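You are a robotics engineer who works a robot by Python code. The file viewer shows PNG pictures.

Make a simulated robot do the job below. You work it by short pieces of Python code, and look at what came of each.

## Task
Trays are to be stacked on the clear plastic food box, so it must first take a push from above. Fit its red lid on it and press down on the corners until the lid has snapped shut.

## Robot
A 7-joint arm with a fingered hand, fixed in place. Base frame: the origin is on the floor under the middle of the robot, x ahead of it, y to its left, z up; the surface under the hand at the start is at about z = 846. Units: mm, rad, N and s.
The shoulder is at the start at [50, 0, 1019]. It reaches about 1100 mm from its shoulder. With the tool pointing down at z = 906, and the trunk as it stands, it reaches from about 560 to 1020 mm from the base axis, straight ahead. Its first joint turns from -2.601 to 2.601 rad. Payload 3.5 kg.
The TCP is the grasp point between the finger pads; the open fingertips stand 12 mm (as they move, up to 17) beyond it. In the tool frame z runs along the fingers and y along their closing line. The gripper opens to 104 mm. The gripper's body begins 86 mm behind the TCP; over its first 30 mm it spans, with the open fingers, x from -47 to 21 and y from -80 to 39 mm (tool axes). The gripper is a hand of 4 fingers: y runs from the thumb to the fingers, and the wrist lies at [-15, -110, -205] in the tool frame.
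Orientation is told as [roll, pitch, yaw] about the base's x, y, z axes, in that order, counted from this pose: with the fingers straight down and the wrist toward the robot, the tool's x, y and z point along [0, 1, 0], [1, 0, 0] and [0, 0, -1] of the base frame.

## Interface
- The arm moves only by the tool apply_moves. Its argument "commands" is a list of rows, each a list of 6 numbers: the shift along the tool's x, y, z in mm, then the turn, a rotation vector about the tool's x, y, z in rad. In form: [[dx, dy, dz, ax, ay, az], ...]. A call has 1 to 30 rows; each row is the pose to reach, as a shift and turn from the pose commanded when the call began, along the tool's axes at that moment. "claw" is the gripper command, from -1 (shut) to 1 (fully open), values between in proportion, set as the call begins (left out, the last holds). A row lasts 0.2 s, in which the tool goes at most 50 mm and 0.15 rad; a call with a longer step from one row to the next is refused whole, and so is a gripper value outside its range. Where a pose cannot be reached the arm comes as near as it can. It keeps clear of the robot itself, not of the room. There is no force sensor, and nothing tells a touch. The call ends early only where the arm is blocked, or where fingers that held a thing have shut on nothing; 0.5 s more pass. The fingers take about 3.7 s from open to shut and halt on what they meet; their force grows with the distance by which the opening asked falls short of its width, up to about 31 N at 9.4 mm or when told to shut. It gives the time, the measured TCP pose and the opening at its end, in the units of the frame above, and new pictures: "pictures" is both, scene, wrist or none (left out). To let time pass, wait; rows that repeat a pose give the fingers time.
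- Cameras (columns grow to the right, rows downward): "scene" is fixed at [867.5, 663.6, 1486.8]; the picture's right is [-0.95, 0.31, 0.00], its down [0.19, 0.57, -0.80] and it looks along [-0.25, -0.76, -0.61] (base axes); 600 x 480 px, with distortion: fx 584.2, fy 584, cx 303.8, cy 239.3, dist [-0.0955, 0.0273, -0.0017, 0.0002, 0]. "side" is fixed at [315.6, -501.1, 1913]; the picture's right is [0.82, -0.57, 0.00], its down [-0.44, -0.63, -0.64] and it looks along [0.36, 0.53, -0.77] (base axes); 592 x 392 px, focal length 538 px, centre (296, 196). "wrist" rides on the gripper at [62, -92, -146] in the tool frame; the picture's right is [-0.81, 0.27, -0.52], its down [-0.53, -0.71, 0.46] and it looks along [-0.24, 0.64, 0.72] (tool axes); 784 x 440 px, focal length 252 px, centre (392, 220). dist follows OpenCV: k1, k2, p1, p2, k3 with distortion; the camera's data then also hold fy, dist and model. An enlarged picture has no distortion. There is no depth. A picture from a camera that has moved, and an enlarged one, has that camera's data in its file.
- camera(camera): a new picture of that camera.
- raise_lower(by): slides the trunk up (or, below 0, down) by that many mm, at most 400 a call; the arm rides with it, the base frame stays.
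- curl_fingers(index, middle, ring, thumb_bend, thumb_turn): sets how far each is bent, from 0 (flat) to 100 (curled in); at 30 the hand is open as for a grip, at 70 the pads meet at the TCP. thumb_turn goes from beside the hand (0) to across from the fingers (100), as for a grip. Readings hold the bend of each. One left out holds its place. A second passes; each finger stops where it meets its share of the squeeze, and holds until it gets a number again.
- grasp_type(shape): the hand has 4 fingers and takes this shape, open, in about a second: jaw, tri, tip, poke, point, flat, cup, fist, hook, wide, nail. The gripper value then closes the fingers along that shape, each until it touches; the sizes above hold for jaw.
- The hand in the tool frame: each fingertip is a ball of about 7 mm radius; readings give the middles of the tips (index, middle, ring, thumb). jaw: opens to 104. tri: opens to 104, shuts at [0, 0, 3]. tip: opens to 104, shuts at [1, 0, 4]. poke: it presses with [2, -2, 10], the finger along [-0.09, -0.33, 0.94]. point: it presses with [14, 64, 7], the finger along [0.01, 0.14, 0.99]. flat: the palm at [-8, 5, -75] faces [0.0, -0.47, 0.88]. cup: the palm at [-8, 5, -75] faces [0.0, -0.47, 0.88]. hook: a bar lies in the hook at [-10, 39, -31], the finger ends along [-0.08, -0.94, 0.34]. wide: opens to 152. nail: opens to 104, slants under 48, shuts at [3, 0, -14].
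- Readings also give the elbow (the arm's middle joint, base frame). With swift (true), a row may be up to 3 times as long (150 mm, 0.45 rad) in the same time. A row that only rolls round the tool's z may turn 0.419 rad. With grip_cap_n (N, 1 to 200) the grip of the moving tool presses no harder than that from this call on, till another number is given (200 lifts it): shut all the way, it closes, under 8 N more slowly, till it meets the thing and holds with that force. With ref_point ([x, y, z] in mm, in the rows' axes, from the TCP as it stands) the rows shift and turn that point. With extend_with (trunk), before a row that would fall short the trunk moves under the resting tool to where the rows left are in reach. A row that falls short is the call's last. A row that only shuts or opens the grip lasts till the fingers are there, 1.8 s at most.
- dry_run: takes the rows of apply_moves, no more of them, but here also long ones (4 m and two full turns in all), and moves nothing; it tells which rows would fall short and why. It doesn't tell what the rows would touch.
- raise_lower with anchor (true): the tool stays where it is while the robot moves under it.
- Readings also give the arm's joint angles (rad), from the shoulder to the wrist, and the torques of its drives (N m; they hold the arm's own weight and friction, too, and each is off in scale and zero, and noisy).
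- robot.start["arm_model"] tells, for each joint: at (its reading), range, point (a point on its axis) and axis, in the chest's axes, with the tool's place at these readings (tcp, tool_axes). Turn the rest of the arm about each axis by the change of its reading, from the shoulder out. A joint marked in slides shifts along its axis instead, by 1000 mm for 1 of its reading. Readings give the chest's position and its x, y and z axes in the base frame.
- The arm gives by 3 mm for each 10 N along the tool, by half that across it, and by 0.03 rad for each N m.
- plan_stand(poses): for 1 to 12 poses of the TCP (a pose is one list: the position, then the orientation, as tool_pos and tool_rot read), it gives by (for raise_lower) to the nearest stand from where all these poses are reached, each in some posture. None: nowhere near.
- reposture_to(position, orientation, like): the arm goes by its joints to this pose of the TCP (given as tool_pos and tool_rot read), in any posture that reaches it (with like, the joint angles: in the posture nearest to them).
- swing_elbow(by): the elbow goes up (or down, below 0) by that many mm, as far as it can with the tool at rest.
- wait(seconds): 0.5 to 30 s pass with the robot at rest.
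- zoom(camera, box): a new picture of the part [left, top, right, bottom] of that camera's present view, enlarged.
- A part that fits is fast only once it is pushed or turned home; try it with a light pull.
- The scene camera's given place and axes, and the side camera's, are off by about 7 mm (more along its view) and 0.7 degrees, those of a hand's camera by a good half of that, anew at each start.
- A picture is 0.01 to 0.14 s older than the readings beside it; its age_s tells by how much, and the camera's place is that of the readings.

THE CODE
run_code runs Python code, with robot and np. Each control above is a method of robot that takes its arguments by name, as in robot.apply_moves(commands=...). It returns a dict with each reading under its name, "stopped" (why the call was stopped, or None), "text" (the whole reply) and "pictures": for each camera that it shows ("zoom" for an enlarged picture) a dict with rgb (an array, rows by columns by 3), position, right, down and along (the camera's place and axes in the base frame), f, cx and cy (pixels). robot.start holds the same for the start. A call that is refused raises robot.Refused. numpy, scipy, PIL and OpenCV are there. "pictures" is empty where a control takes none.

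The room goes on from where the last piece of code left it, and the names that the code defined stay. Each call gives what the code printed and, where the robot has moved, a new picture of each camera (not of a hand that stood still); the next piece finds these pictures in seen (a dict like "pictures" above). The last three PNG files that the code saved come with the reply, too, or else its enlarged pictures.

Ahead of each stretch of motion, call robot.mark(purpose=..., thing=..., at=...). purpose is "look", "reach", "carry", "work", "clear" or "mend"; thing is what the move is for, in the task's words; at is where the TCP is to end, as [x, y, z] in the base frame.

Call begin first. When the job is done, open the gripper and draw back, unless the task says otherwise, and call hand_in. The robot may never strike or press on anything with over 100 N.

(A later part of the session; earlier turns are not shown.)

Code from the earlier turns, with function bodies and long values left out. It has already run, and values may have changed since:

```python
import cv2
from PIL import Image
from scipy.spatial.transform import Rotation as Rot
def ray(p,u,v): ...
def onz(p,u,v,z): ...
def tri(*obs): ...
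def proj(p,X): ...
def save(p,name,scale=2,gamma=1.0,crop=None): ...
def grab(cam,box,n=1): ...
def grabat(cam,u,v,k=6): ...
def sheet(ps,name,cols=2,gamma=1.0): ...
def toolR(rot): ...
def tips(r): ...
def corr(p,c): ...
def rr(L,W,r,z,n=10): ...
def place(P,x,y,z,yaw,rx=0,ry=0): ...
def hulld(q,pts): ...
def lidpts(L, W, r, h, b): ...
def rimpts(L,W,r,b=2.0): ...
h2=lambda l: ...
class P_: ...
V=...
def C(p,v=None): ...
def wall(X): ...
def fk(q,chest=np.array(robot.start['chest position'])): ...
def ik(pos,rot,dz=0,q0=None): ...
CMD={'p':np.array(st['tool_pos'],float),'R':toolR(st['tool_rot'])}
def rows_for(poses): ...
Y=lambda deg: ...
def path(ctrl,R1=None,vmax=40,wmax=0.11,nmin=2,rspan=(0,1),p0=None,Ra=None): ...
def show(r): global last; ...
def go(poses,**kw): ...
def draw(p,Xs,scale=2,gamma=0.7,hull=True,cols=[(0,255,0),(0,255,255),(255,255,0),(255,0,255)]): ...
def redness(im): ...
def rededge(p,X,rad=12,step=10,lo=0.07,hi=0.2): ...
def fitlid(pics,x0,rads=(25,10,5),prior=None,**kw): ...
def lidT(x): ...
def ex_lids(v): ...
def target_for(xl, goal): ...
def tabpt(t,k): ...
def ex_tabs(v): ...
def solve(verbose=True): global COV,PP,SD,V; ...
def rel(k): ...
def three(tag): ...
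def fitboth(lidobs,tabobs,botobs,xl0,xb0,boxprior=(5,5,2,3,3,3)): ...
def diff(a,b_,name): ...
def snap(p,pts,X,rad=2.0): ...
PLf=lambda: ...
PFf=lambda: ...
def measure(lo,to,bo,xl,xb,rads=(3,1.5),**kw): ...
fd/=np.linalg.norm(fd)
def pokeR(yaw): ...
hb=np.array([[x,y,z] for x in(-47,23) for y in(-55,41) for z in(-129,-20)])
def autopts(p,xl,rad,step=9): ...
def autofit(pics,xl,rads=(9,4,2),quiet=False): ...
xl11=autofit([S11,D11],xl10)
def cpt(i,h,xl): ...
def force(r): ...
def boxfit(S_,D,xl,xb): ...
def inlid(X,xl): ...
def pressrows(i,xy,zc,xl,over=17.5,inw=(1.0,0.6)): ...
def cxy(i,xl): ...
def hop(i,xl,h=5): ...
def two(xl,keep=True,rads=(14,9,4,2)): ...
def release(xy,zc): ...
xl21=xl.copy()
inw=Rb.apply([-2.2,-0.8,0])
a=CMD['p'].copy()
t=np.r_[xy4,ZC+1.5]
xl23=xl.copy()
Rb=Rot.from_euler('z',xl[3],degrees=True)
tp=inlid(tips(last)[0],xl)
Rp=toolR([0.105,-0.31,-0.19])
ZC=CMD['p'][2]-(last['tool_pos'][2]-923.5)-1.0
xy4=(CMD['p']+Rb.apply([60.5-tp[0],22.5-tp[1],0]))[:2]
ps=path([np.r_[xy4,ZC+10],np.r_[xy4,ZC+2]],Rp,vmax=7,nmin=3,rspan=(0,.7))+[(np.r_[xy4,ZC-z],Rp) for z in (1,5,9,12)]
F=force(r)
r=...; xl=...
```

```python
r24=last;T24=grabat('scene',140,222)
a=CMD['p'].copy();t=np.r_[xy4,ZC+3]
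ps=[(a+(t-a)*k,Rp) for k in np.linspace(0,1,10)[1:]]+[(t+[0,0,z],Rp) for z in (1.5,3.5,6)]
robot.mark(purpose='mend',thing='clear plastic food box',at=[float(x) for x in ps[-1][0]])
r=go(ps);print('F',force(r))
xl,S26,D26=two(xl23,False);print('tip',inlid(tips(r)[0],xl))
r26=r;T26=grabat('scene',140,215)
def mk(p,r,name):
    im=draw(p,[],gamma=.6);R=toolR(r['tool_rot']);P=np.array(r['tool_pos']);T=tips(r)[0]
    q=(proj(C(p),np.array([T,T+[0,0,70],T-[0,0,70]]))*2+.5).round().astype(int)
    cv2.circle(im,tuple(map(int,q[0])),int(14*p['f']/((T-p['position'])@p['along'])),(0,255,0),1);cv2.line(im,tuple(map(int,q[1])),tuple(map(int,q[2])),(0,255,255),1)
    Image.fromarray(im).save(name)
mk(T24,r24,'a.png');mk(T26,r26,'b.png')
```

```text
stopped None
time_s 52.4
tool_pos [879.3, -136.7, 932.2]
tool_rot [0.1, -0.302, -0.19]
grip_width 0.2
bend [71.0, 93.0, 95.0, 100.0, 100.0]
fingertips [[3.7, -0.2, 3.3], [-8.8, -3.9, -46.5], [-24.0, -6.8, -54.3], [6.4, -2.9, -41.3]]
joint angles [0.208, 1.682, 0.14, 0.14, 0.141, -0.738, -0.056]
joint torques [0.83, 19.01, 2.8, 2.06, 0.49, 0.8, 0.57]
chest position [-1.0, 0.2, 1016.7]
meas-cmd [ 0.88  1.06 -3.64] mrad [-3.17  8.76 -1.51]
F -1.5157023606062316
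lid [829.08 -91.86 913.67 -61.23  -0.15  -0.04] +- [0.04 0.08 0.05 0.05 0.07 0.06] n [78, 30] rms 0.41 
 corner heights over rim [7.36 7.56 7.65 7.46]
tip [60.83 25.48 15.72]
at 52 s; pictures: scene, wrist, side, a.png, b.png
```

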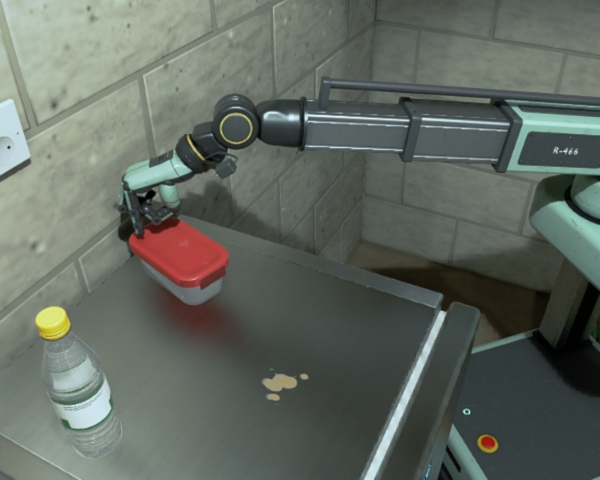

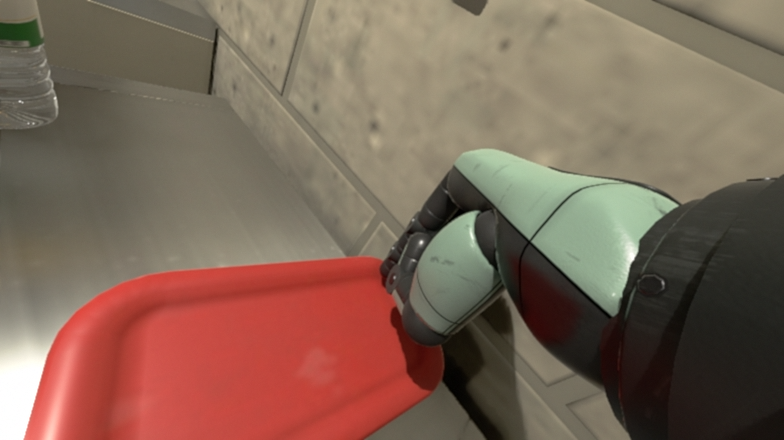

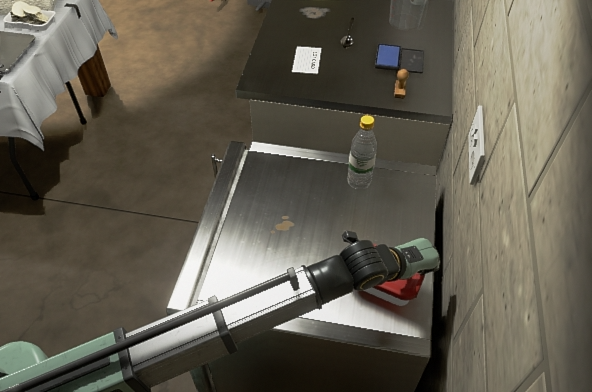

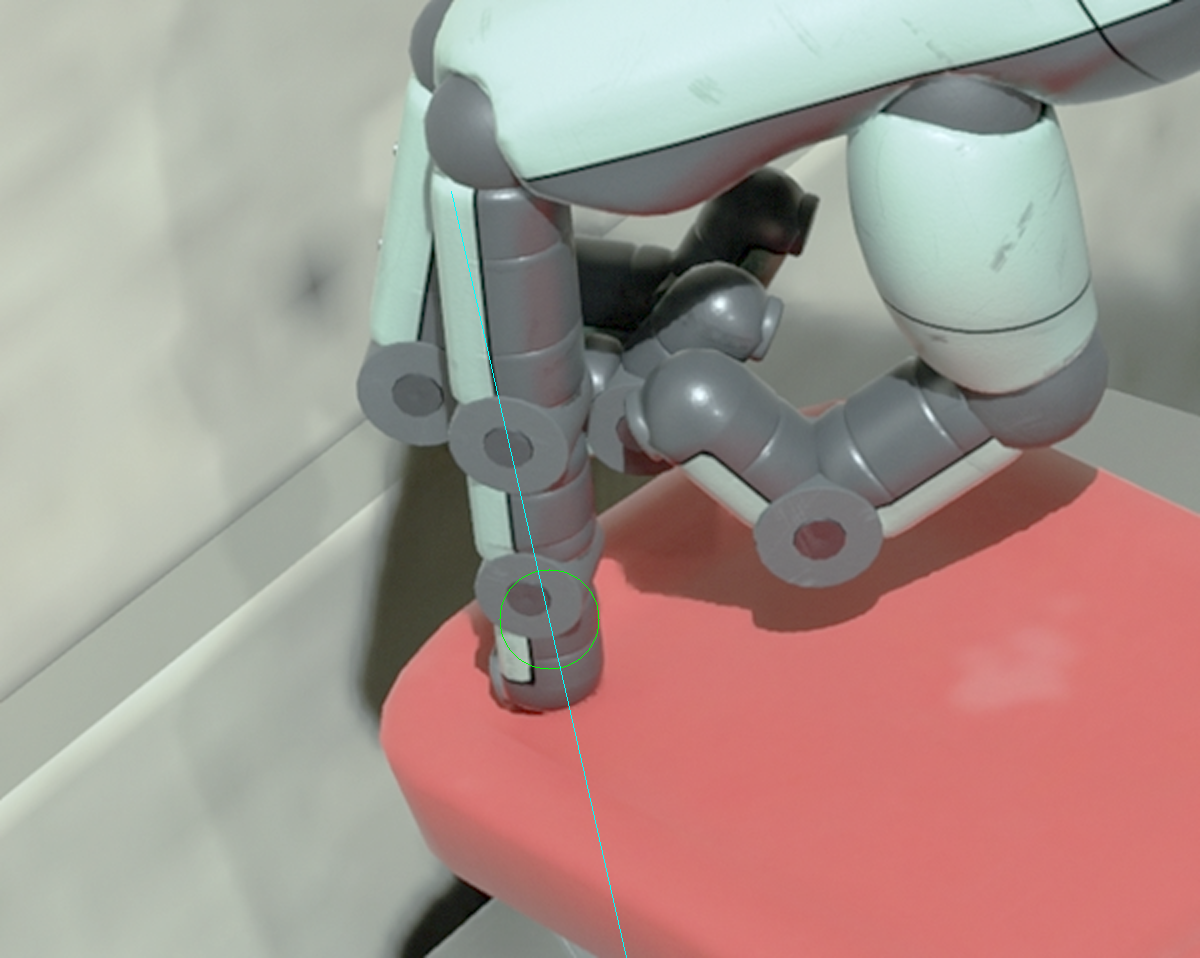

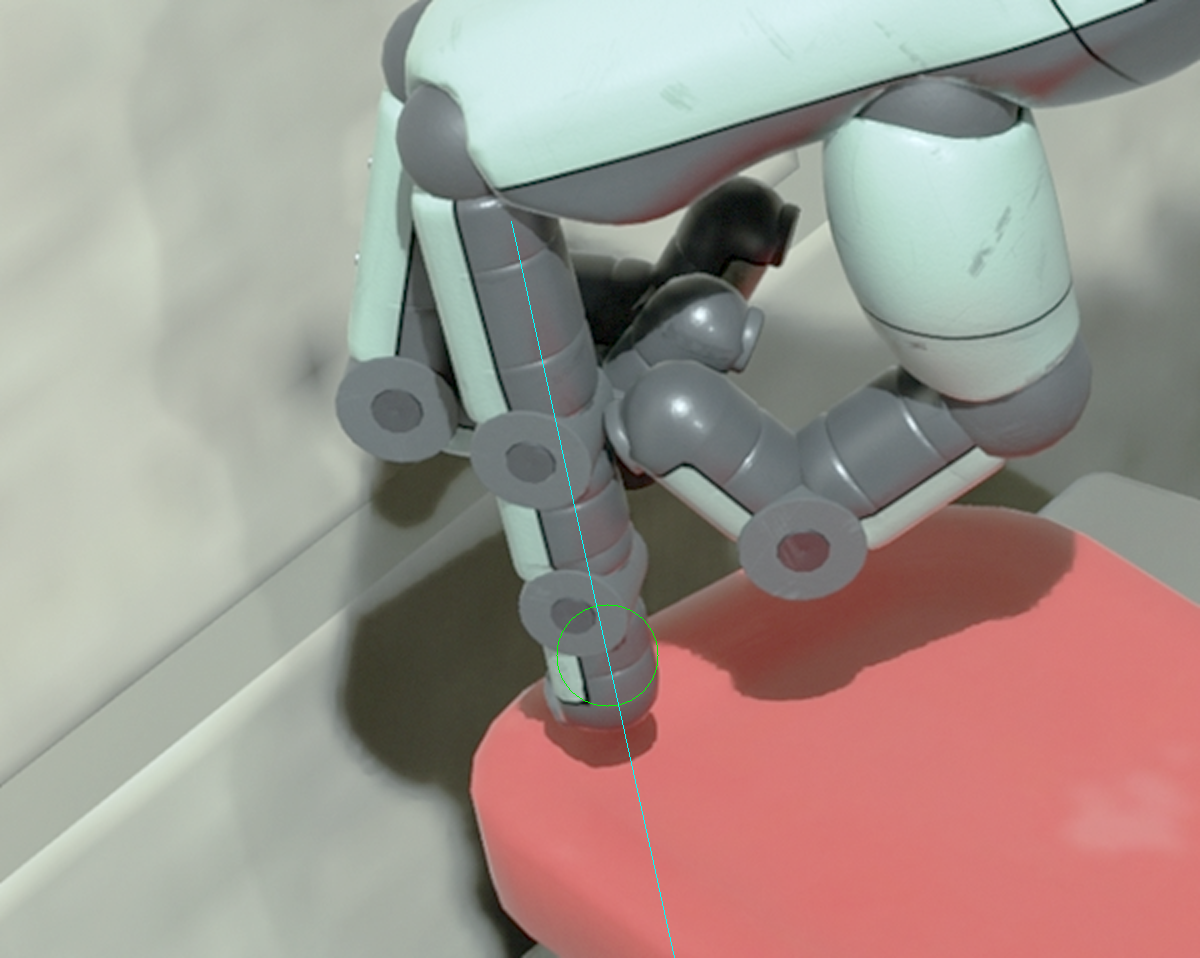

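```python
xl26=xl.copy();Rb=Rot.from_euler('z',xl[3],degrees=True)
NAIL=np.array([2.3,0,3.2])+7.5*np.array([0,0.94,0.33])+9.5*fd
def nail(r): return np.array(r['tool_pos'])+toolR(r['tool_rot'])@(NAIL+np.array(r['fingertips'][0])-[2.3,0,3.2])
print('nail now',inlid(nail(last),xl))
BIAS=np.array([0.9,1.5,-3.0])
def tcp_for(c,xl,R,h=0):
    p,Rl=lidT(xl);return p+Rl@[c[0],c[1],h]-R@NAIL-BIAS
Rp=toolR([0.105,-0.21,-0.19])
tc=tcp_for((61,24),xl,Rp,-2);xy4=tc[:2];ZC=tc[2];print(tc,CMD['p'])
ps=path([tc+[0,0,12],tc+[0,0,3]],Rp,vmax=7,wmax=.05,nmin=3,rspan=(0,.8))+[(tc-[0,0,z],Rp) for z in (0,4,8)]
print('hand-wall',wall(ps[-1][0]+hb@Rp.T).min());assert wall(ps[-1][0]+hb@Rp.T).min()>12
robot.mark(purpose='work',thing='fourth corner of the red lid',at=[float(x) for x in tc-[0,0,20]])
r=go(ps);F=force(r);print('F',F)
xl,S27,D27=two(xl);print('nail',inlid(nail(r),xl))
if not r['stopped'] and np.hypot(*xl[4:])<0.6:
    dz=min((35-F)/1.65,14);p0=CMD['p'].copy()
    r=go([(p0+np.array([0,0,-dz])*a,Rp) for a in (.3,.55,.8,1)]);print('F',force(r))
    xl,S28,D28=two(xl);print('nail',inlid(nail(r),xl))
```

```text
nail now [65.16 31.19  5.98]
[ 871.3  -136.91  927.88] [ 878.42 -137.76  935.84]
hand-wall 32.907894863457614
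stopped None
time_s 54.3
tool_pos [872.7, -134.4, 923.9]
tool_rot [0.104, -0.212, -0.189]
grip_width 0.2
bend [71.0, 93.0, 95.0, 100.0, 100.0]
fingertips [[2.2, -0.3, 2.6], [-8.8, -3.9, -46.5], [-24.0, -6.8, -54.3], [6.4, -2.9, -41.3]]
joint angles [0.211, 1.686, 0.145, 0.145, 0.134, -0.833, -0.04]
joint torques [1.98, 6.92, 0.44, -0.27, -0.21, -1.53, 0.2]
chest position [-0.0, 0.9, 1018.4]
meas-cmd [1.4  2.51 4.02] mrad [-1.34 -1.78  0.79]
F 13.319185948856823
lid [829.3  -92.02 913.77 -61.25  -0.28   0.29] +- [0.05 0.1  0.06 0.06 0.08 0.07] n [73, 27] rms 0.42 
 corner heights over rim [7.79 8.17 7.42 7.05]
nail [60.   24.42 -2.16]
stopped None
time_s 55.6
tool_pos [872.2, -134.5, 923.4]
tool_rot [0.112, -0.226, -0.192]
grip_width 0.2
bend [71.0, 93.0, 95.0, 100.0, 100.0]
fingertips [[2.2, -0.3, 2.6], [-8.8, -3.9, -46.5], [-24.0, -6.8, -54.3], [6.4, -2.9, -41.3]]
joint angles [0.213, 1.679, 0.143, 0.143, 0.143, -0.813, -0.044]
joint torques [3.09, -14.06, -2.34, -2.26, -1.72, -5.26, -0.21]
chest position [-3.8, 2.3, 1019.1]
meas-cmd [ 0.9   2.41 16.66] mrad [  3.67 -17.01  -0.49]
F 38.371267930825475
lid [829.53 -92.13 913.86 -61.36  -0.38   0.49] +- [0.05 0.1  0.06 0.07 0.08 0.07] n [68, 27] rms 0.45 
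 corner heights over rim [8.08 8.59 7.33 6.82]
nail [59.64 24.1  -2.4 ]
at 56 s; pictures: scene, wrist, side, b.png
```

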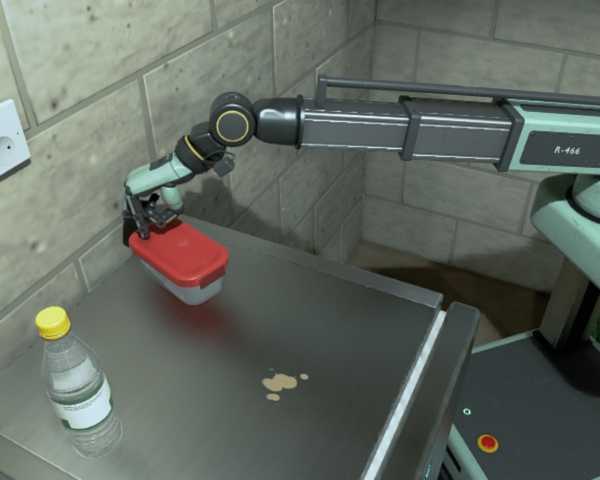

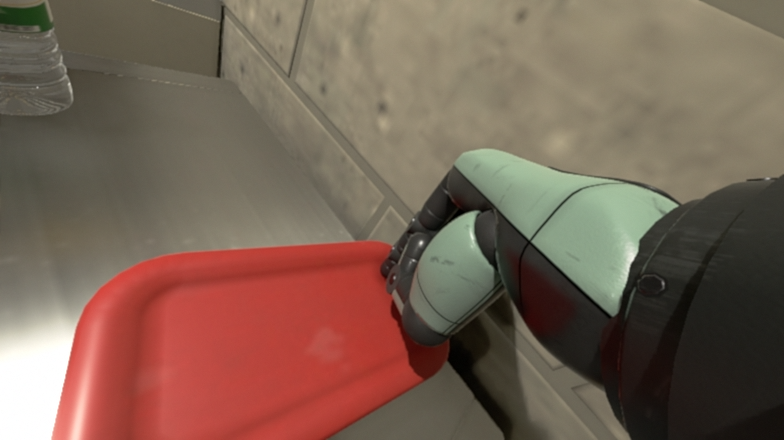

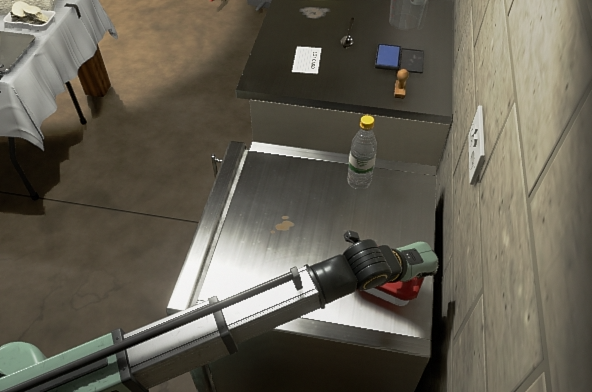

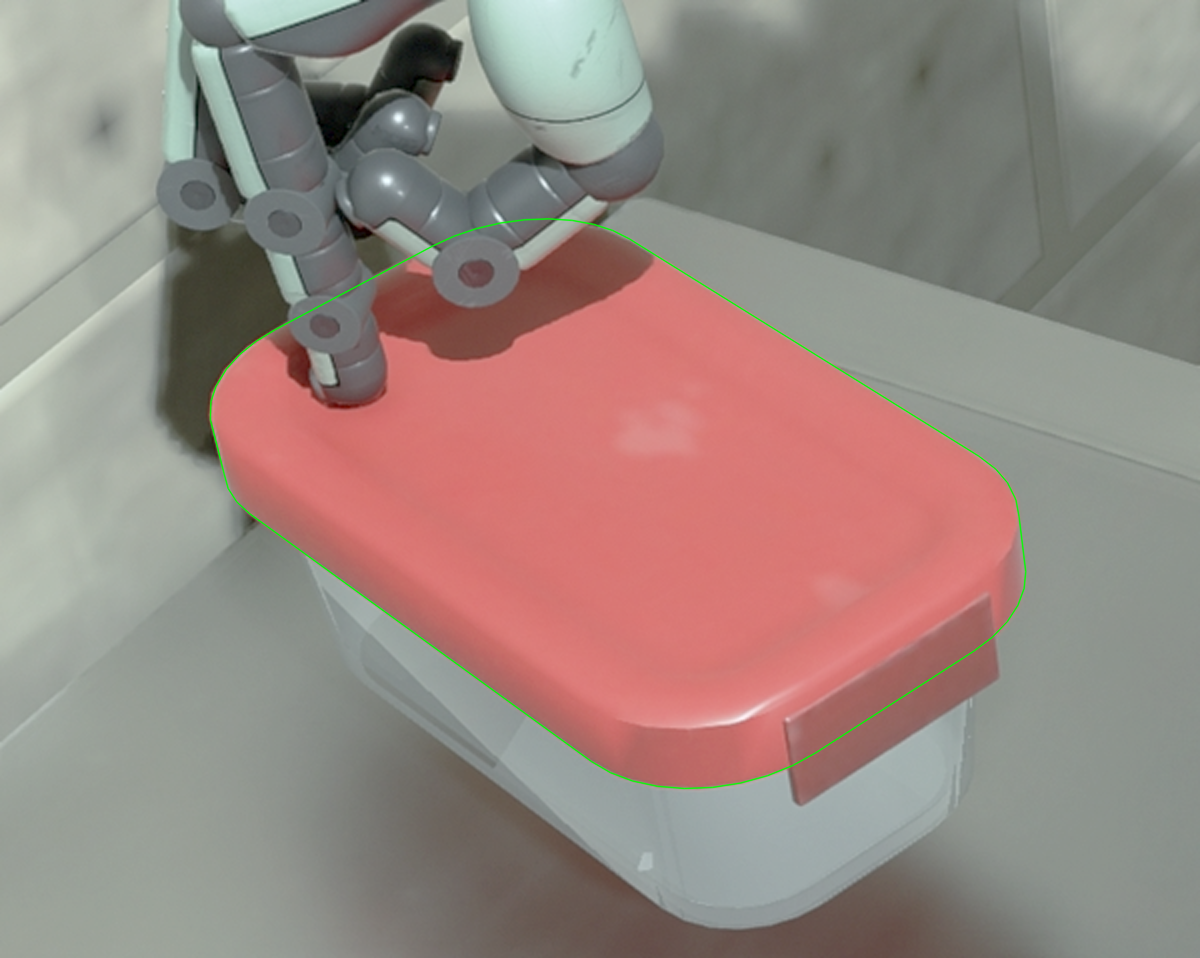

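```python
BALL=np.array([2.3,0,3.2])
ps=release(xy4,ZC-2.5);a=ps[-1][0];Ra=Rp
Rp=toolR([0.105,-0.47,-0.19])
def tcp_ball(c,xl,R,h):
    p,Rl=lidT(xl);return p+Rl@[c[0],c[1],h]-R@BALL-BIAS
t=tcp_ball((-66,-27.5),xl26,Rp,15)
ps+=path([a+[0,0,30],t+[0,0,18],t],Rp,vmax=26,p0=a,Ra=Ra,rspan=(.12,.95))
robot.mark(purpose='reach',thing='second corner of the red lid',at=[float(x) for x in t])
r=go(ps)
xl,S29,D29=two(xl26);print('ball',inlid(tips(r)[0],xl),'nail',inlid(nail(r),xl))
```

```text
stopped None
time_s 58.7
tool_pos [770.8, -50.6, 931.8]
tool_rot [0.097, -0.458, -0.188]
grip_width 0.2
bend [71.0, 93.0, 95.0, 100.0, 100.0]
fingertips [[1.8, 0.6, 3.7], [-8.8, -3.9, -46.5], [-24.0, -6.8, -54.3], [6.4, -2.9, -41.3]]
joint angles [0.093, 1.66, 0.066, 0.066, -0.014, -0.552, 0.113]
joint torques [0.49, 14.66, 1.68, 1.02, 0.34, 0.87, 0.56]
chest position [-0.5, 1.1, 1019.3]
meas-cmd [ 0.27  0.44 -2.52] mrad [-4.77 13.13 -1.58]
lid [829.24 -92.47 913.64 -60.93  -0.13   0.04] +- [0.03 0.05 0.04 0.04 0.06 0.04] n [87, 74] rms 0.44 
 corner heights over rim [7.44 7.62 7.51 7.34]
ball [-65.32 -27.79  15.17] nail [-60.02 -21.03   6.67]
at 59 s; pictures: scene, wrist, side, b.png
```

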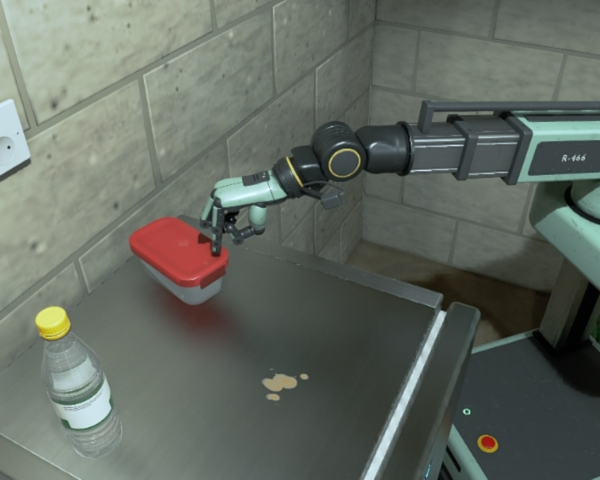

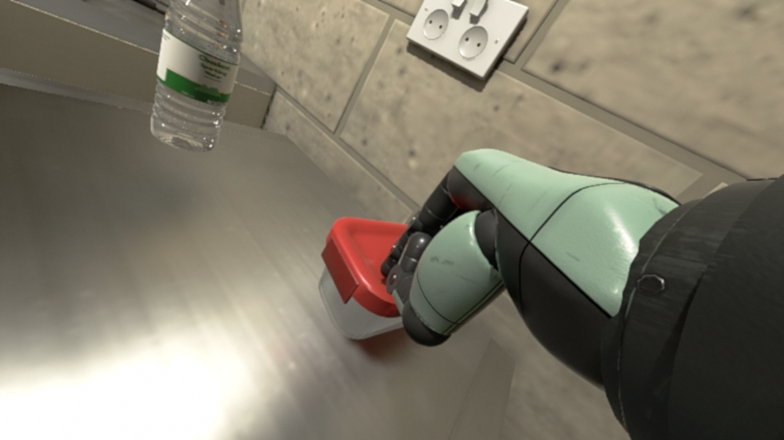

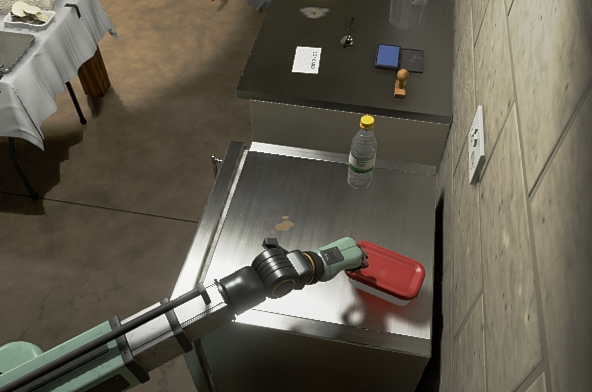

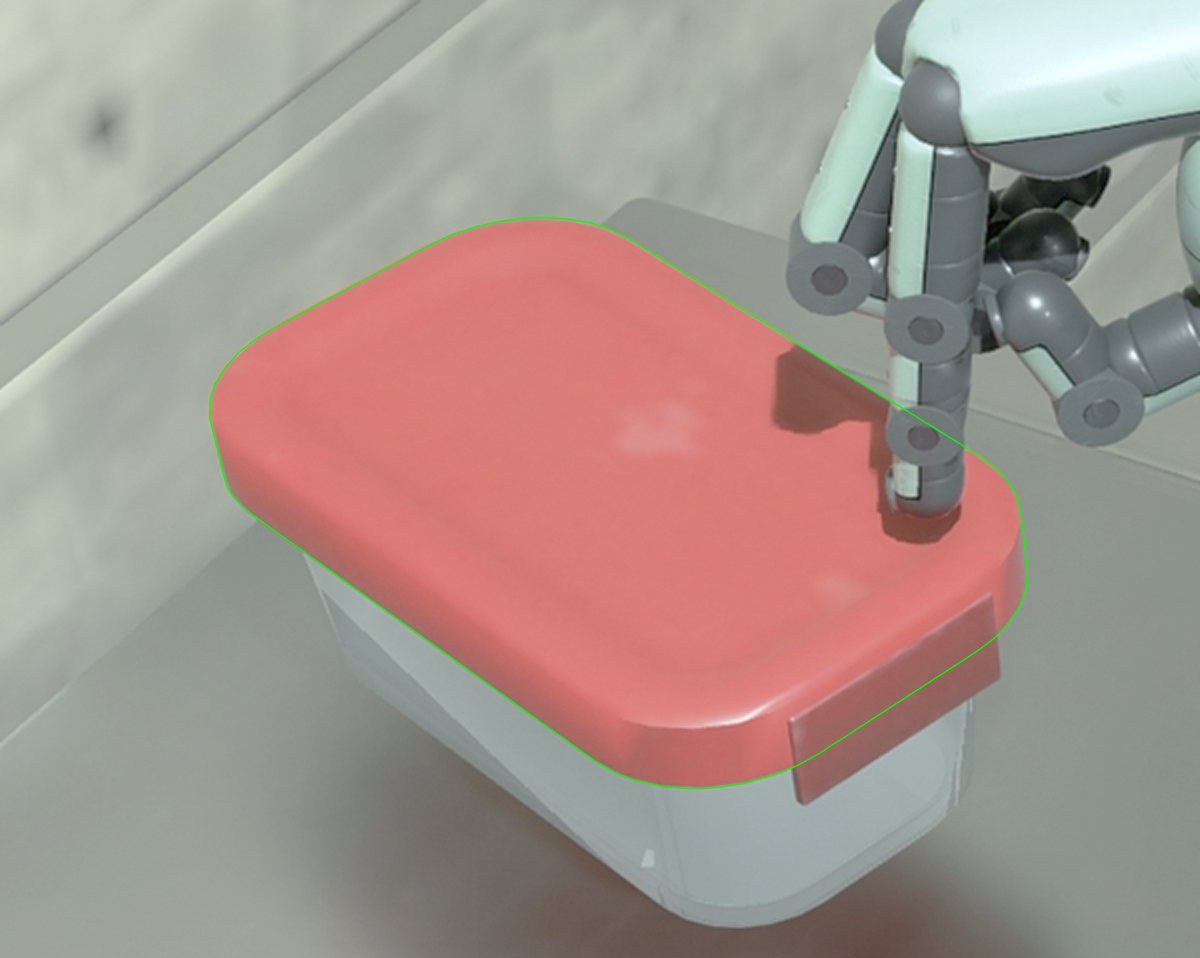

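```python
xl29=xl.copy();Rb=Rot.from_euler('z',xl[3],degrees=True)
xy2=(CMD['p']+Rb.apply([-1.7,-1.5,0]))[:2];ZC=CMD['p'][2]-7
robot.mark(purpose='work',thing='second corner of the red lid',at=[float(x) for x in np.r_[xy2,ZC-16]])
r=go([(np.r_[xy2,ZC-z],Rp) for z in (-3.5,0,3.5,7)]);F=force(r);print('F',F)
xl,S30,D30=two(xl);print('ball',inlid(tips(r)[0],xl),'nail',inlid(nail(r),xl))
if not r['stopped'] and np.hypot(*xl[4:])<0.8 and abs(r['fingertips'][0][1])<5:
    dz=min((34-F)/2.1,11);p0=CMD['p'].copy()
    r=go([(p0+np.array([0,0,-dz])*a,Rp) for a in (.35,.7,1)]);print('F',force(r))
    xl,S31,D31=two(xl);print('ball',inlid(tips(r)[0],xl),'nail',inlid(nail(r),xl))
```

```text
stopped None
time_s 59.8
tool_pos [766.5, -49.0, 924.7]
tool_rot [0.101, -0.469, -0.192]
grip_width 0.2
bend [71.0, 93.0, 95.0, 100.0, 100.0]
fingertips [[1.1, 0.8, 2.9], [-8.8, -3.9, -46.5], [-24.0, -6.8, -54.3], [6.4, -2.9, -41.3]]
joint angles [0.091, 1.641, 0.065, 0.065, -0.016, -0.524, 0.119]
joint torques [0.86, 4.12, 1.36, 1.07, 0.14, -1.54, 0.3]
chest position [-2.5, 0.3, 1018.0]
meas-cmd [-1.9   1.28  4.38] mrad [-3.31  1.66 -3.81]
F 12.967320874549198
lid [827.55 -91.56 915.19 -60.96   0.82  -1.35] +- [0.04 0.05 0.03 0.04 0.05 0.04] n [91, 81] rms 0.4 
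 corner heights over rim [ 7.84  6.75 10.23 11.31]
ball [-66.45 -30.19   9.39] nail [-61.3  -23.49   0.74]
at 60 s; pictures: scene, wrist, side, b.png
```

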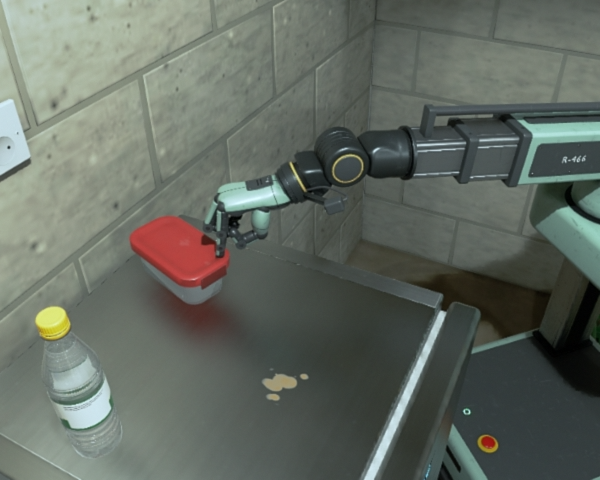

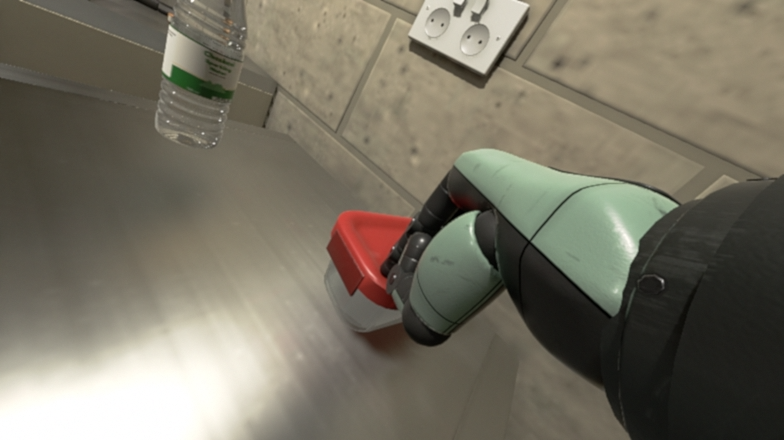

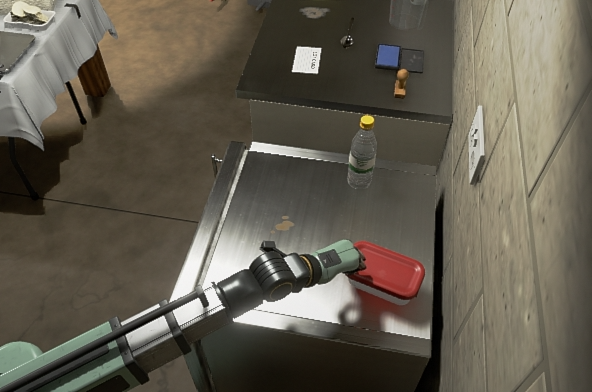

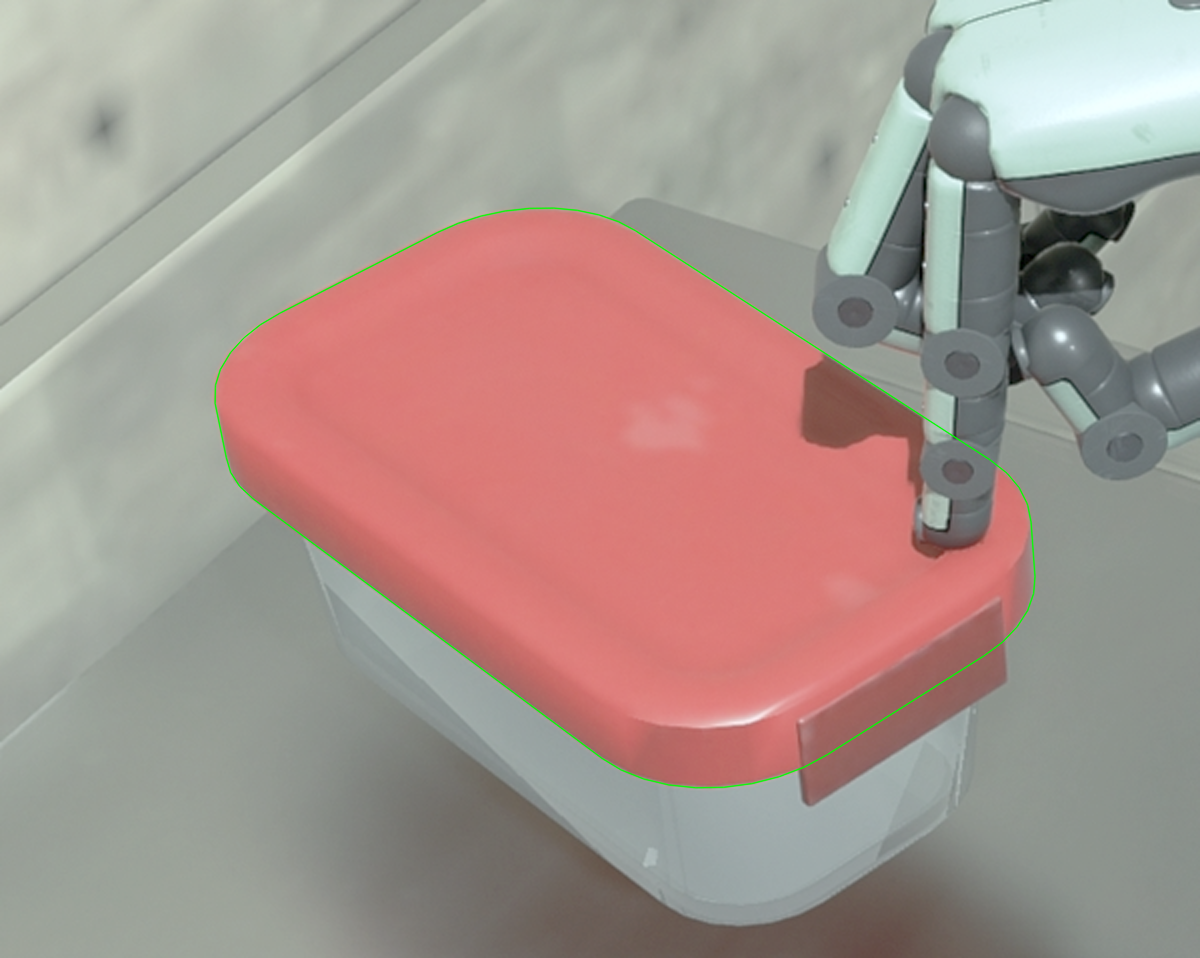

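```python
p0=CMD['p'].copy();sh=np.array([3.0,-1.6,0])
r=go([(p0+sh*a+[0,0,-z],Rp) for a,z in ((.7,1.5),(1,4.5))]);F=force(r);print('F',F)
xl,S31,D31=two(xl);print('ball',inlid(tips(r)[0],xl))
if not r['stopped'] and np.hypot(*xl[4:])<1.6 and abs(r['fingertips'][0][1])<5:
    dz=min((33-F)/2.3,7);p0=CMD['p'].copy()
    r=go([(p0+np.array([0.6,-0.3,-dz])*a,Rp) for a in (.5,1)]);print('F',force(r))
    xl,S32,D32=two(xl);print('ball',inlid(tips(r)[0],xl))
```

```text
stopped None
time_s 60.8
tool_pos [769.6, -49.2, 923.4]
tool_rot [0.105, -0.47, -0.191]
grip_width 0.2
bend [71.0, 93.0, 95.0, 100.0, 100.0]
fingertips [[2.4, -0.4, 3.2], [-8.8, -3.9, -46.5], [-24.0, -6.8, -54.3], [5.4, -3.8, -40.9]]
joint angles [0.094, 1.637, 0.066, 0.066, -0.009, -0.518, 0.113]
joint torques [2.13, 0.22, 1.59, 1.35, -0.24, -2.95, 0.12]
chest position [-1.6, -0.4, 1018.0]
meas-cmd [-1.8   2.68  7.58] mrad [-0. -0. -1.]
F 18.39807623138164
lid [828.94 -92.23 913.84 -60.89   0.15  -0.38] +- [0.04 0.05 0.03 0.04 0.06 0.04] n [93, 86] rms 0.43 
 corner heights over rim [7.28 7.08 8.08 8.27]
ball [-67.88 -28.4    7.3 ]
stopped None
time_s 61.5
tool_pos [769.0, -50.1, 923.6]
tool_rot [0.106, -0.476, -0.191]
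grip_width 0.2
bend [71.0, 93.0, 95.0, 100.0, 100.0]
fingertips [[2.8, 1.2, 3.0], [-8.8, -3.9, -46.5], [-24.0, -6.8, -54.3], [5.9, -3.1, -40.7]]
joint angles [0.094, 1.634, 0.065, 0.065, -0.009, -0.51, 0.113]
joint torques [2.61, -7.65, 3.79, 3.33, -0.51, -4.39, -0.07]
chest position [-3.3, 1.3, 1018.6]
meas-cmd [-3.    2.08 14.13] mrad [-0.26 -6.06 -0.54]
F 29.251447421401856
lid [829.29 -92.4  913.69 -60.79   0.11  -0.27] +- [0.04 0.05 0.03 0.04 0.06 0.04] n [87, 77] rms 0.41 
 corner heights over rim [7.25 7.1  7.81 7.95]
ball [-67.2  -28.21   8.45]
at 62 s; pictures: scene, wrist, side, b.png
```

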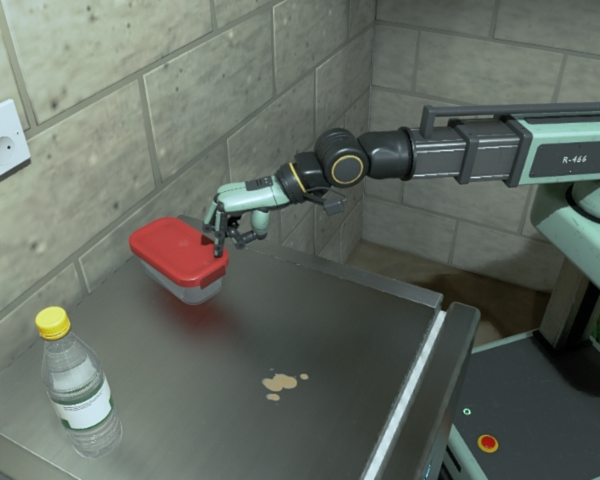

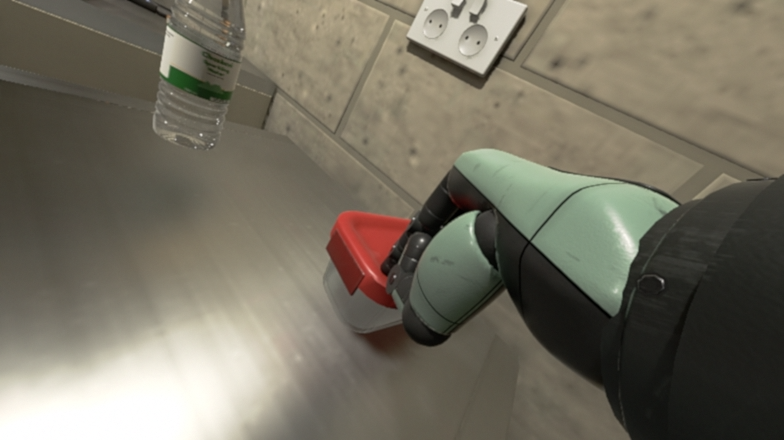

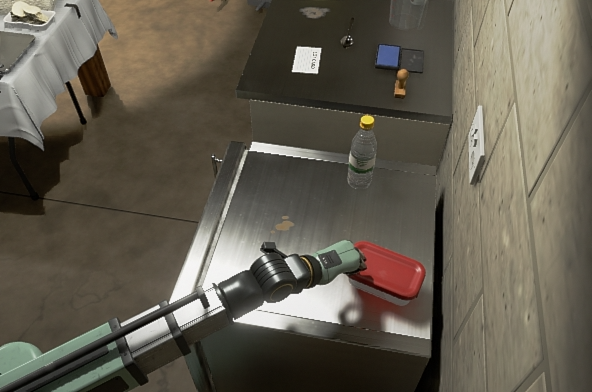

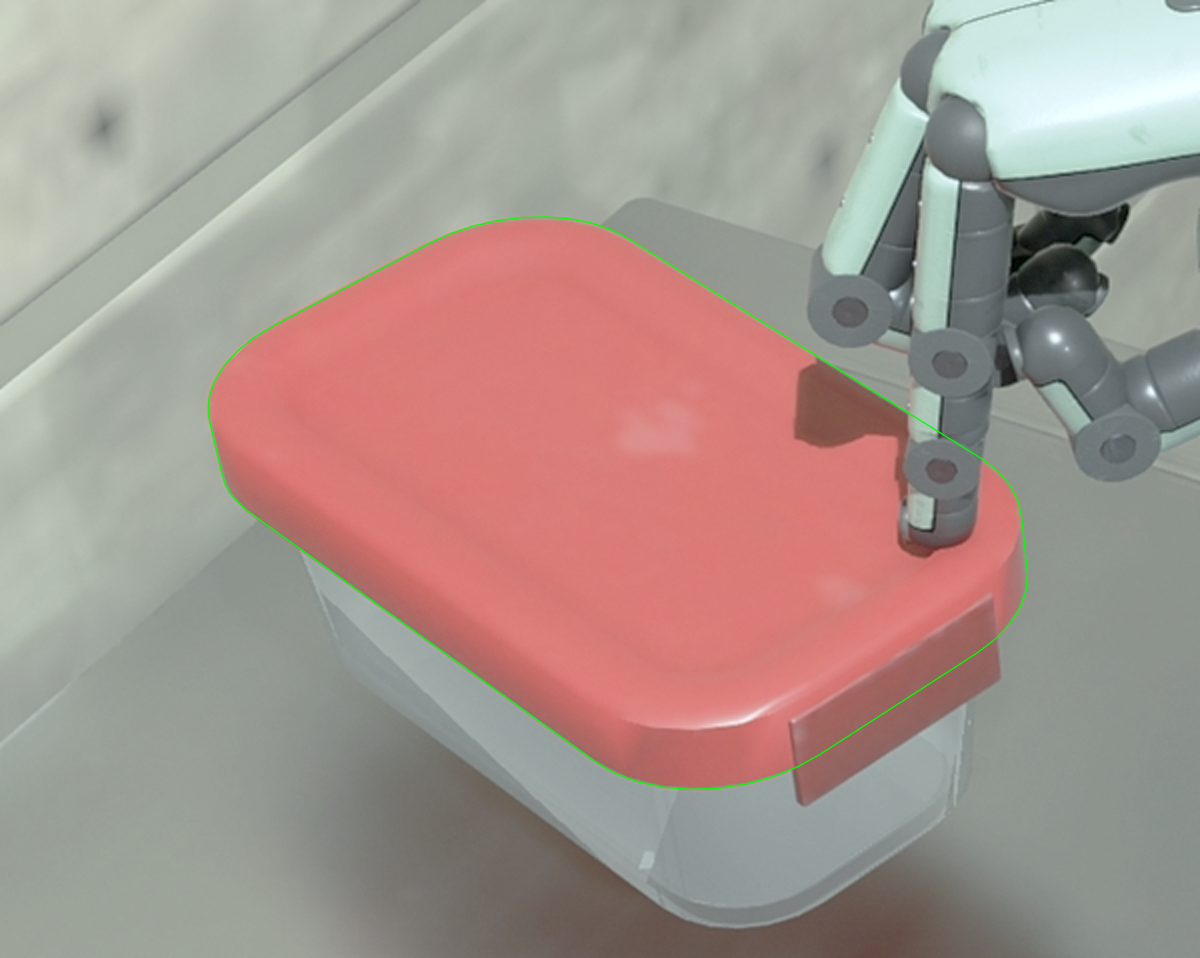

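```python
r=go([(CMD['p']+[0.2,-0.1,-2.7],Rp)]);print('F',force(r))
assert not r['stopped']
ps=release(xy2+[1.2,-0.6],ZC);a=ps[-1][0];Ra=Rp
RB=Rot.from_rotvec([-0.003,0.010,0]).as_matrix()
Rg=RB.T@Y(xl29[3]+90)
t=np.r_[xl29[:2],962]+5*Rg[:,0]+1.5*Rg[:,1]-[0.8,0.5,-2.8]
ps+=path([a+[0,0,35],t+[-15,10,2],t],Rg,vmax=26,wmax=.135,p0=a,Ra=Ra,rspan=(.1,1))
print(len(ps),min((p+R@NAIL+BIAS)[2]-xl29[2] for p,R in ps[7:]))
robot.mark(purpose='reach',thing='red lid',at=[float(t[0]),float(t[1]),908.0])
r=go(ps)
r=robot.grasp_type(shape='wide');show(r)
xl,S33,D33=two(xl29)
print([inlid(T,xl) for T in tips(r)])
```

```text
stopped None
time_s 62.3
tool_pos [769.2, -50.3, 923.3]
tool_rot [0.107, -0.48, -0.194]
grip_width 0.2
bend [71.0, 93.0, 95.0, 100.0, 100.0]
fingertips [[2.8, 1.2, 3.0], [-8.8, -3.9, -46.5], [-24.0, -6.8, -54.3], [5.9, -3.1, -40.7]]
joint angles [0.094, 1.63, 0.065, 0.065, -0.007, -0.503, 0.112]
joint torques [2.18, -12.0, 3.79, 3.24, -0.65, -5.92, -0.21]
chest position [-3.8, 1.3, 1018.5]
meas-cmd [-3.    1.98 16.53] mrad [ -0.16 -10.16  -3.09]
F 35.276435889025755
15 19.889699528974234
stopped None
time_s 65.7
tool_pos [829.5, -87.4, 962.3]
tool_rot [-0.001, -0.002, 0.504]
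grip_width 0.2
bend [71.0, 93.0, 95.0, 100.0, 100.0]
fingertips [[2.8, 1.2, 3.0], [-8.8, -3.9, -46.5], [-24.0, -6.8, -54.3], [5.9, -3.1, -40.7]]
joint angles [0.22, 1.778, 0.161, 0.161, 0.429, -1.288, -0.74]
joint torques [1.0, 18.84, 5.57, 3.74, 0.88, 0.41, 0.51]
chest position [-0.2, -0.5, 1017.9]
meas-cmd [ 2.17  0.47 -2.5 ] mrad [-2.89  7.77 -3.42]
stopped None
time_s 66.6
tool_pos [829.5, -87.0, 962.3]
tool_rot [0.001, -0.004, 0.504]
grip_width 146.1
bend [16.0, 17.0, 16.0, 0.0, 100.0]
fingertips [[5.0, 81.1, -13.0], [-11.4, 80.8, -12.1], [-28.6, 78.6, -14.1], [-1.5, -79.8, -10.9]]
joint angles [0.22, 1.778, 0.161, 0.161, 0.431, -1.29, -0.74]
joint torques [0.84, 19.13, 6.18, 4.25, 0.93, 0.55, 0.54]
chest position [-0.2, -0.4, 1017.9]
meas-cmd [ 2.17  0.87 -2.5 ] mrad [-0.17  6.99 -3.41]
lid [830.19 -92.51 913.69 -60.63  -0.18   0.07] +- [0.05 0.07 0.05 0.05 0.08 0.05] n [64, 57] rms 0.53 
 corner heights over rim [7.5  7.74 7.55 7.31]
[array([-9.51, 82.99, 62.2 ]), array([ 6.89, 82.55, 61.3 ]), array([24.07, 80.19, 63.29]), array([ -4.4 , -77.94,  58.94])]
at 67 s; pictures: scene, wrist, side, b.png
```

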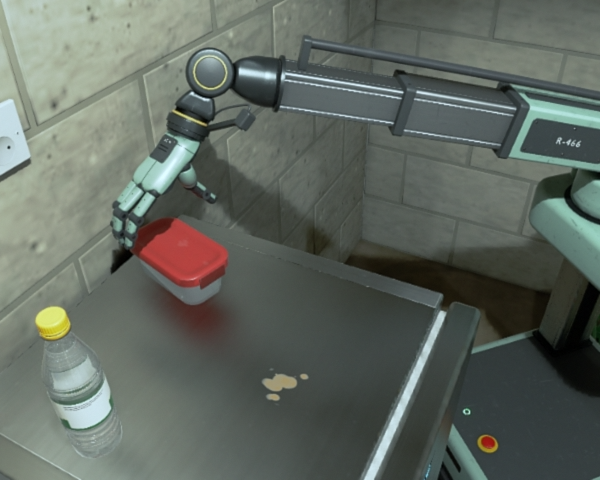

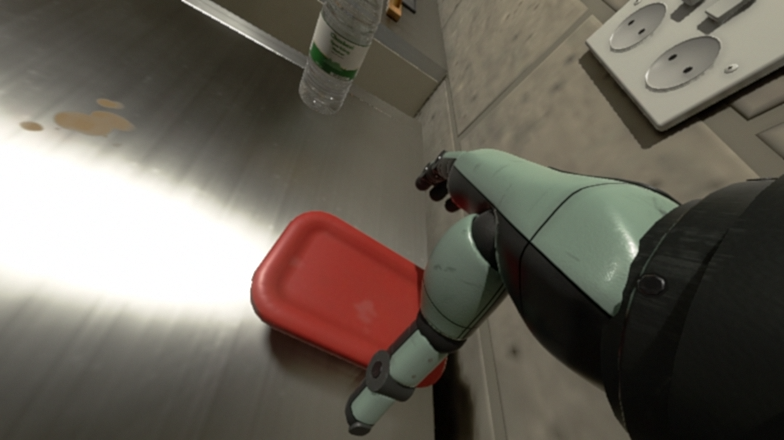

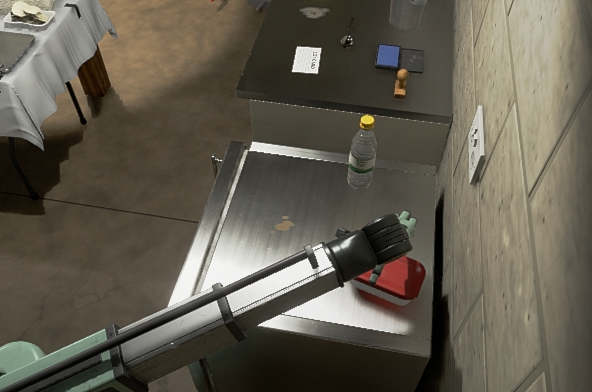

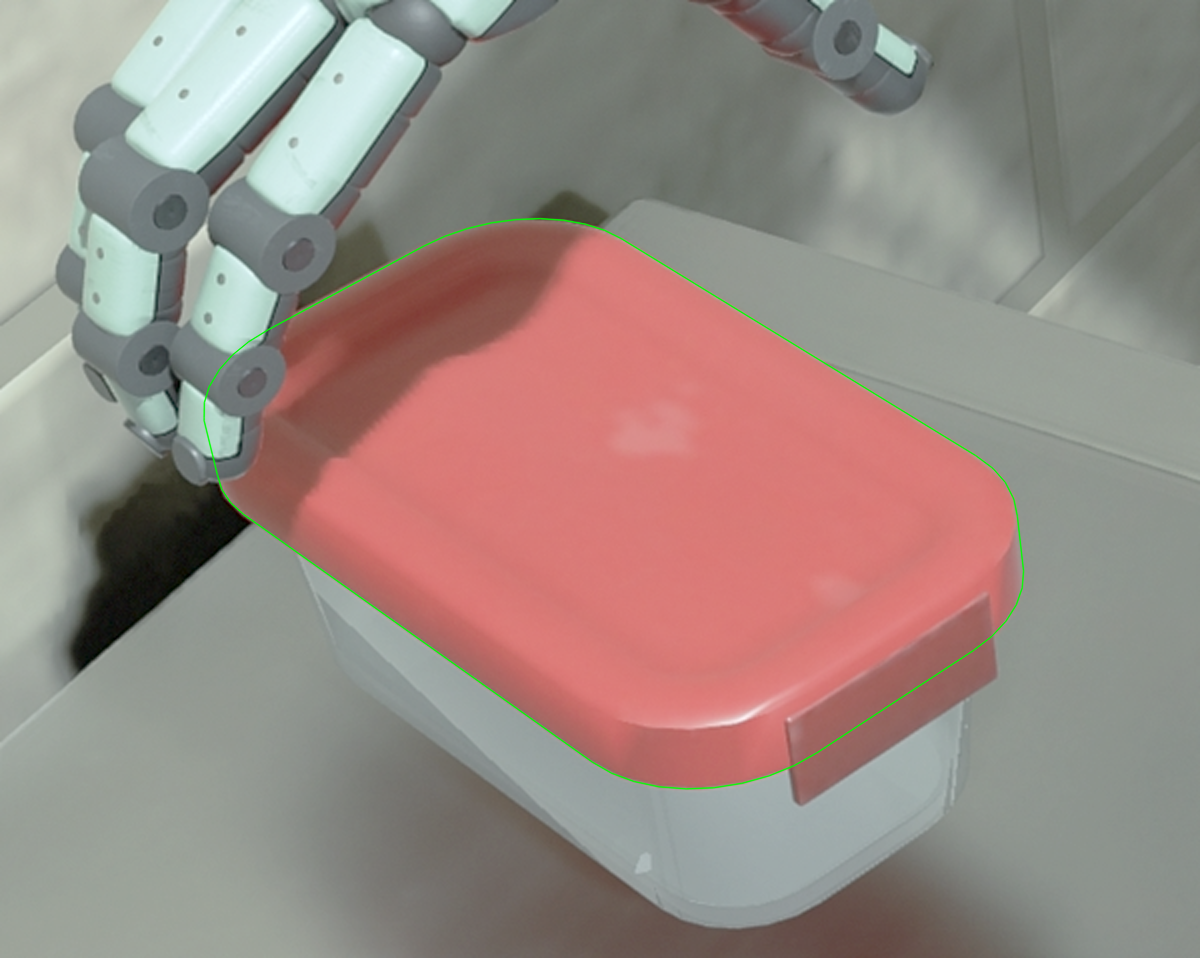

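```python
xl33=xl.copy()
Rg=Rot.from_euler('z',0.5,degrees=True).as_matrix()@CMD['R']
pg=np.r_[CMD['p'][:2]-0.5*Rg[:2,1],910.2]
robot.mark(purpose='reach',thing='red lid',at=[float(x) for x in pg])
r=go(path([pg],Rg,vmax=16),claw=0.62)
r=go([(pg,Rg)],claw=-1,grip_cap_n=14)
xl34,S34,D34=two(xl33,False)
assert 92<r['grip_width']<103
robot.mark(purpose='work',thing='red lid',at=[float(x) for x in pg+[0,0,7]])
r=go([(pg+[0,0,z],Rg) for z in (2,4.7,7)])
xl35,S35,D35=two(xl34,False)
def both(S_,D,xl,ref):
    hh=xl11[2]-V['zt'][0]
    Xs=[place(PLf(),*xl),place(PFf()-[0,0,hh],*xl),place(PFf()-[0,0,hh],*ref)]
    Image.fromarray(draw(S_,Xs,gamma=.6)).save('b.png');Image.fromarray(draw(D,Xs,gamma=.6)).save('c.png')
both(S35,D35,xl35,xl34)
```

```text
stopped None
time_s 68.2
tool_pos [827.5, -86.7, 907.0]
tool_rot [0.002, -0.003, 0.513]
grip_width 125.3
bend [26.0, 24.0, 24.0, 0.0, 100.0]
fingertips [[6.2, 66.8, -3.5], [-10.8, 70.4, -1.9], [-27.1, 68.7, -5.6], [0.2, -67.9, -4.7]]
joint angles [0.222, 1.703, 0.155, 0.155, 0.447, -1.225, -0.784]
joint torques [0.84, 19.19, 4.02, 2.87, 0.84, 0.43, 0.55]
chest position [-0.2, -0.4, 1017.9]
meas-cmd [ 0.61  1.42 -3.2 ] mrad [ 0.15  8.35 -3.13]
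stopped None
time_s 70.2
tool_pos [827.0, -86.3, 908.6]
tool_rot [0.002, -0.003, 0.513]
grip_width 100.5
bend [31.0, 35.0, 36.0, 33.0, 97.0]
fingertips [[5.4, 56.9, 3.5], [-10.5, 52.3, 4.1], [-27.8, 52.5, 0.9], [-0.2, -59.4, 2.4]]
joint angles [0.222, 1.705, 0.155, 0.155, 0.447, -1.227, -0.782]
joint torques [0.85, 16.99, 3.95, 2.89, 0.77, 0.38, 0.56]
chest position [-0.5, -0.4, 1017.9]
meas-cmd [ 0.11  1.82 -1.6 ] mrad [ 0.15  8.35 -3.13]
lid [829.26 -92.61 913.56 -60.9   -0.13   0.3 ] +- [0.05 0.06 0.05 0.06 0.08 0.06] n [48, 39] rms 0.38 
 corner heights over rim [7.7  7.87 7.1  6.93]
stopped None
time_s 71.2
tool_pos [827.6, -86.5, 913.8]
tool_rot [0.002, -0.003, 0.513]
grip_width 94.6
bend [31.0, 35.0, 36.0, 34.0, 97.0]
fingertips [[5.4, 56.9, 3.5], [-10.5, 52.3, 4.1], [-28.3, 52.6, 0.1], [-0.3, -58.4, 2.3]]
joint angles [0.222, 1.712, 0.157, 0.157, 0.445, -1.234, -0.778]
joint torques [0.57, 20.23, 4.39, 3.06, 0.93, 0.49, 0.59]
chest position [-0.2, -0.4, 1017.9]
meas-cmd [ 0.71  1.62 -3.4 ] mrad [ 0.15  8.35 -3.13]
lid [830.25 -92.12 918.18 -61.05  -0.41  -2.24] +- [0.04 0.05 0.05 0.06 0.08 0.06] n [51, 44] rms 0.36 
 corner heights over rim [ 8.86  9.4  15.18 14.64]
at 71 s; pictures: scene, wrist, side, b.png, c.png
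```

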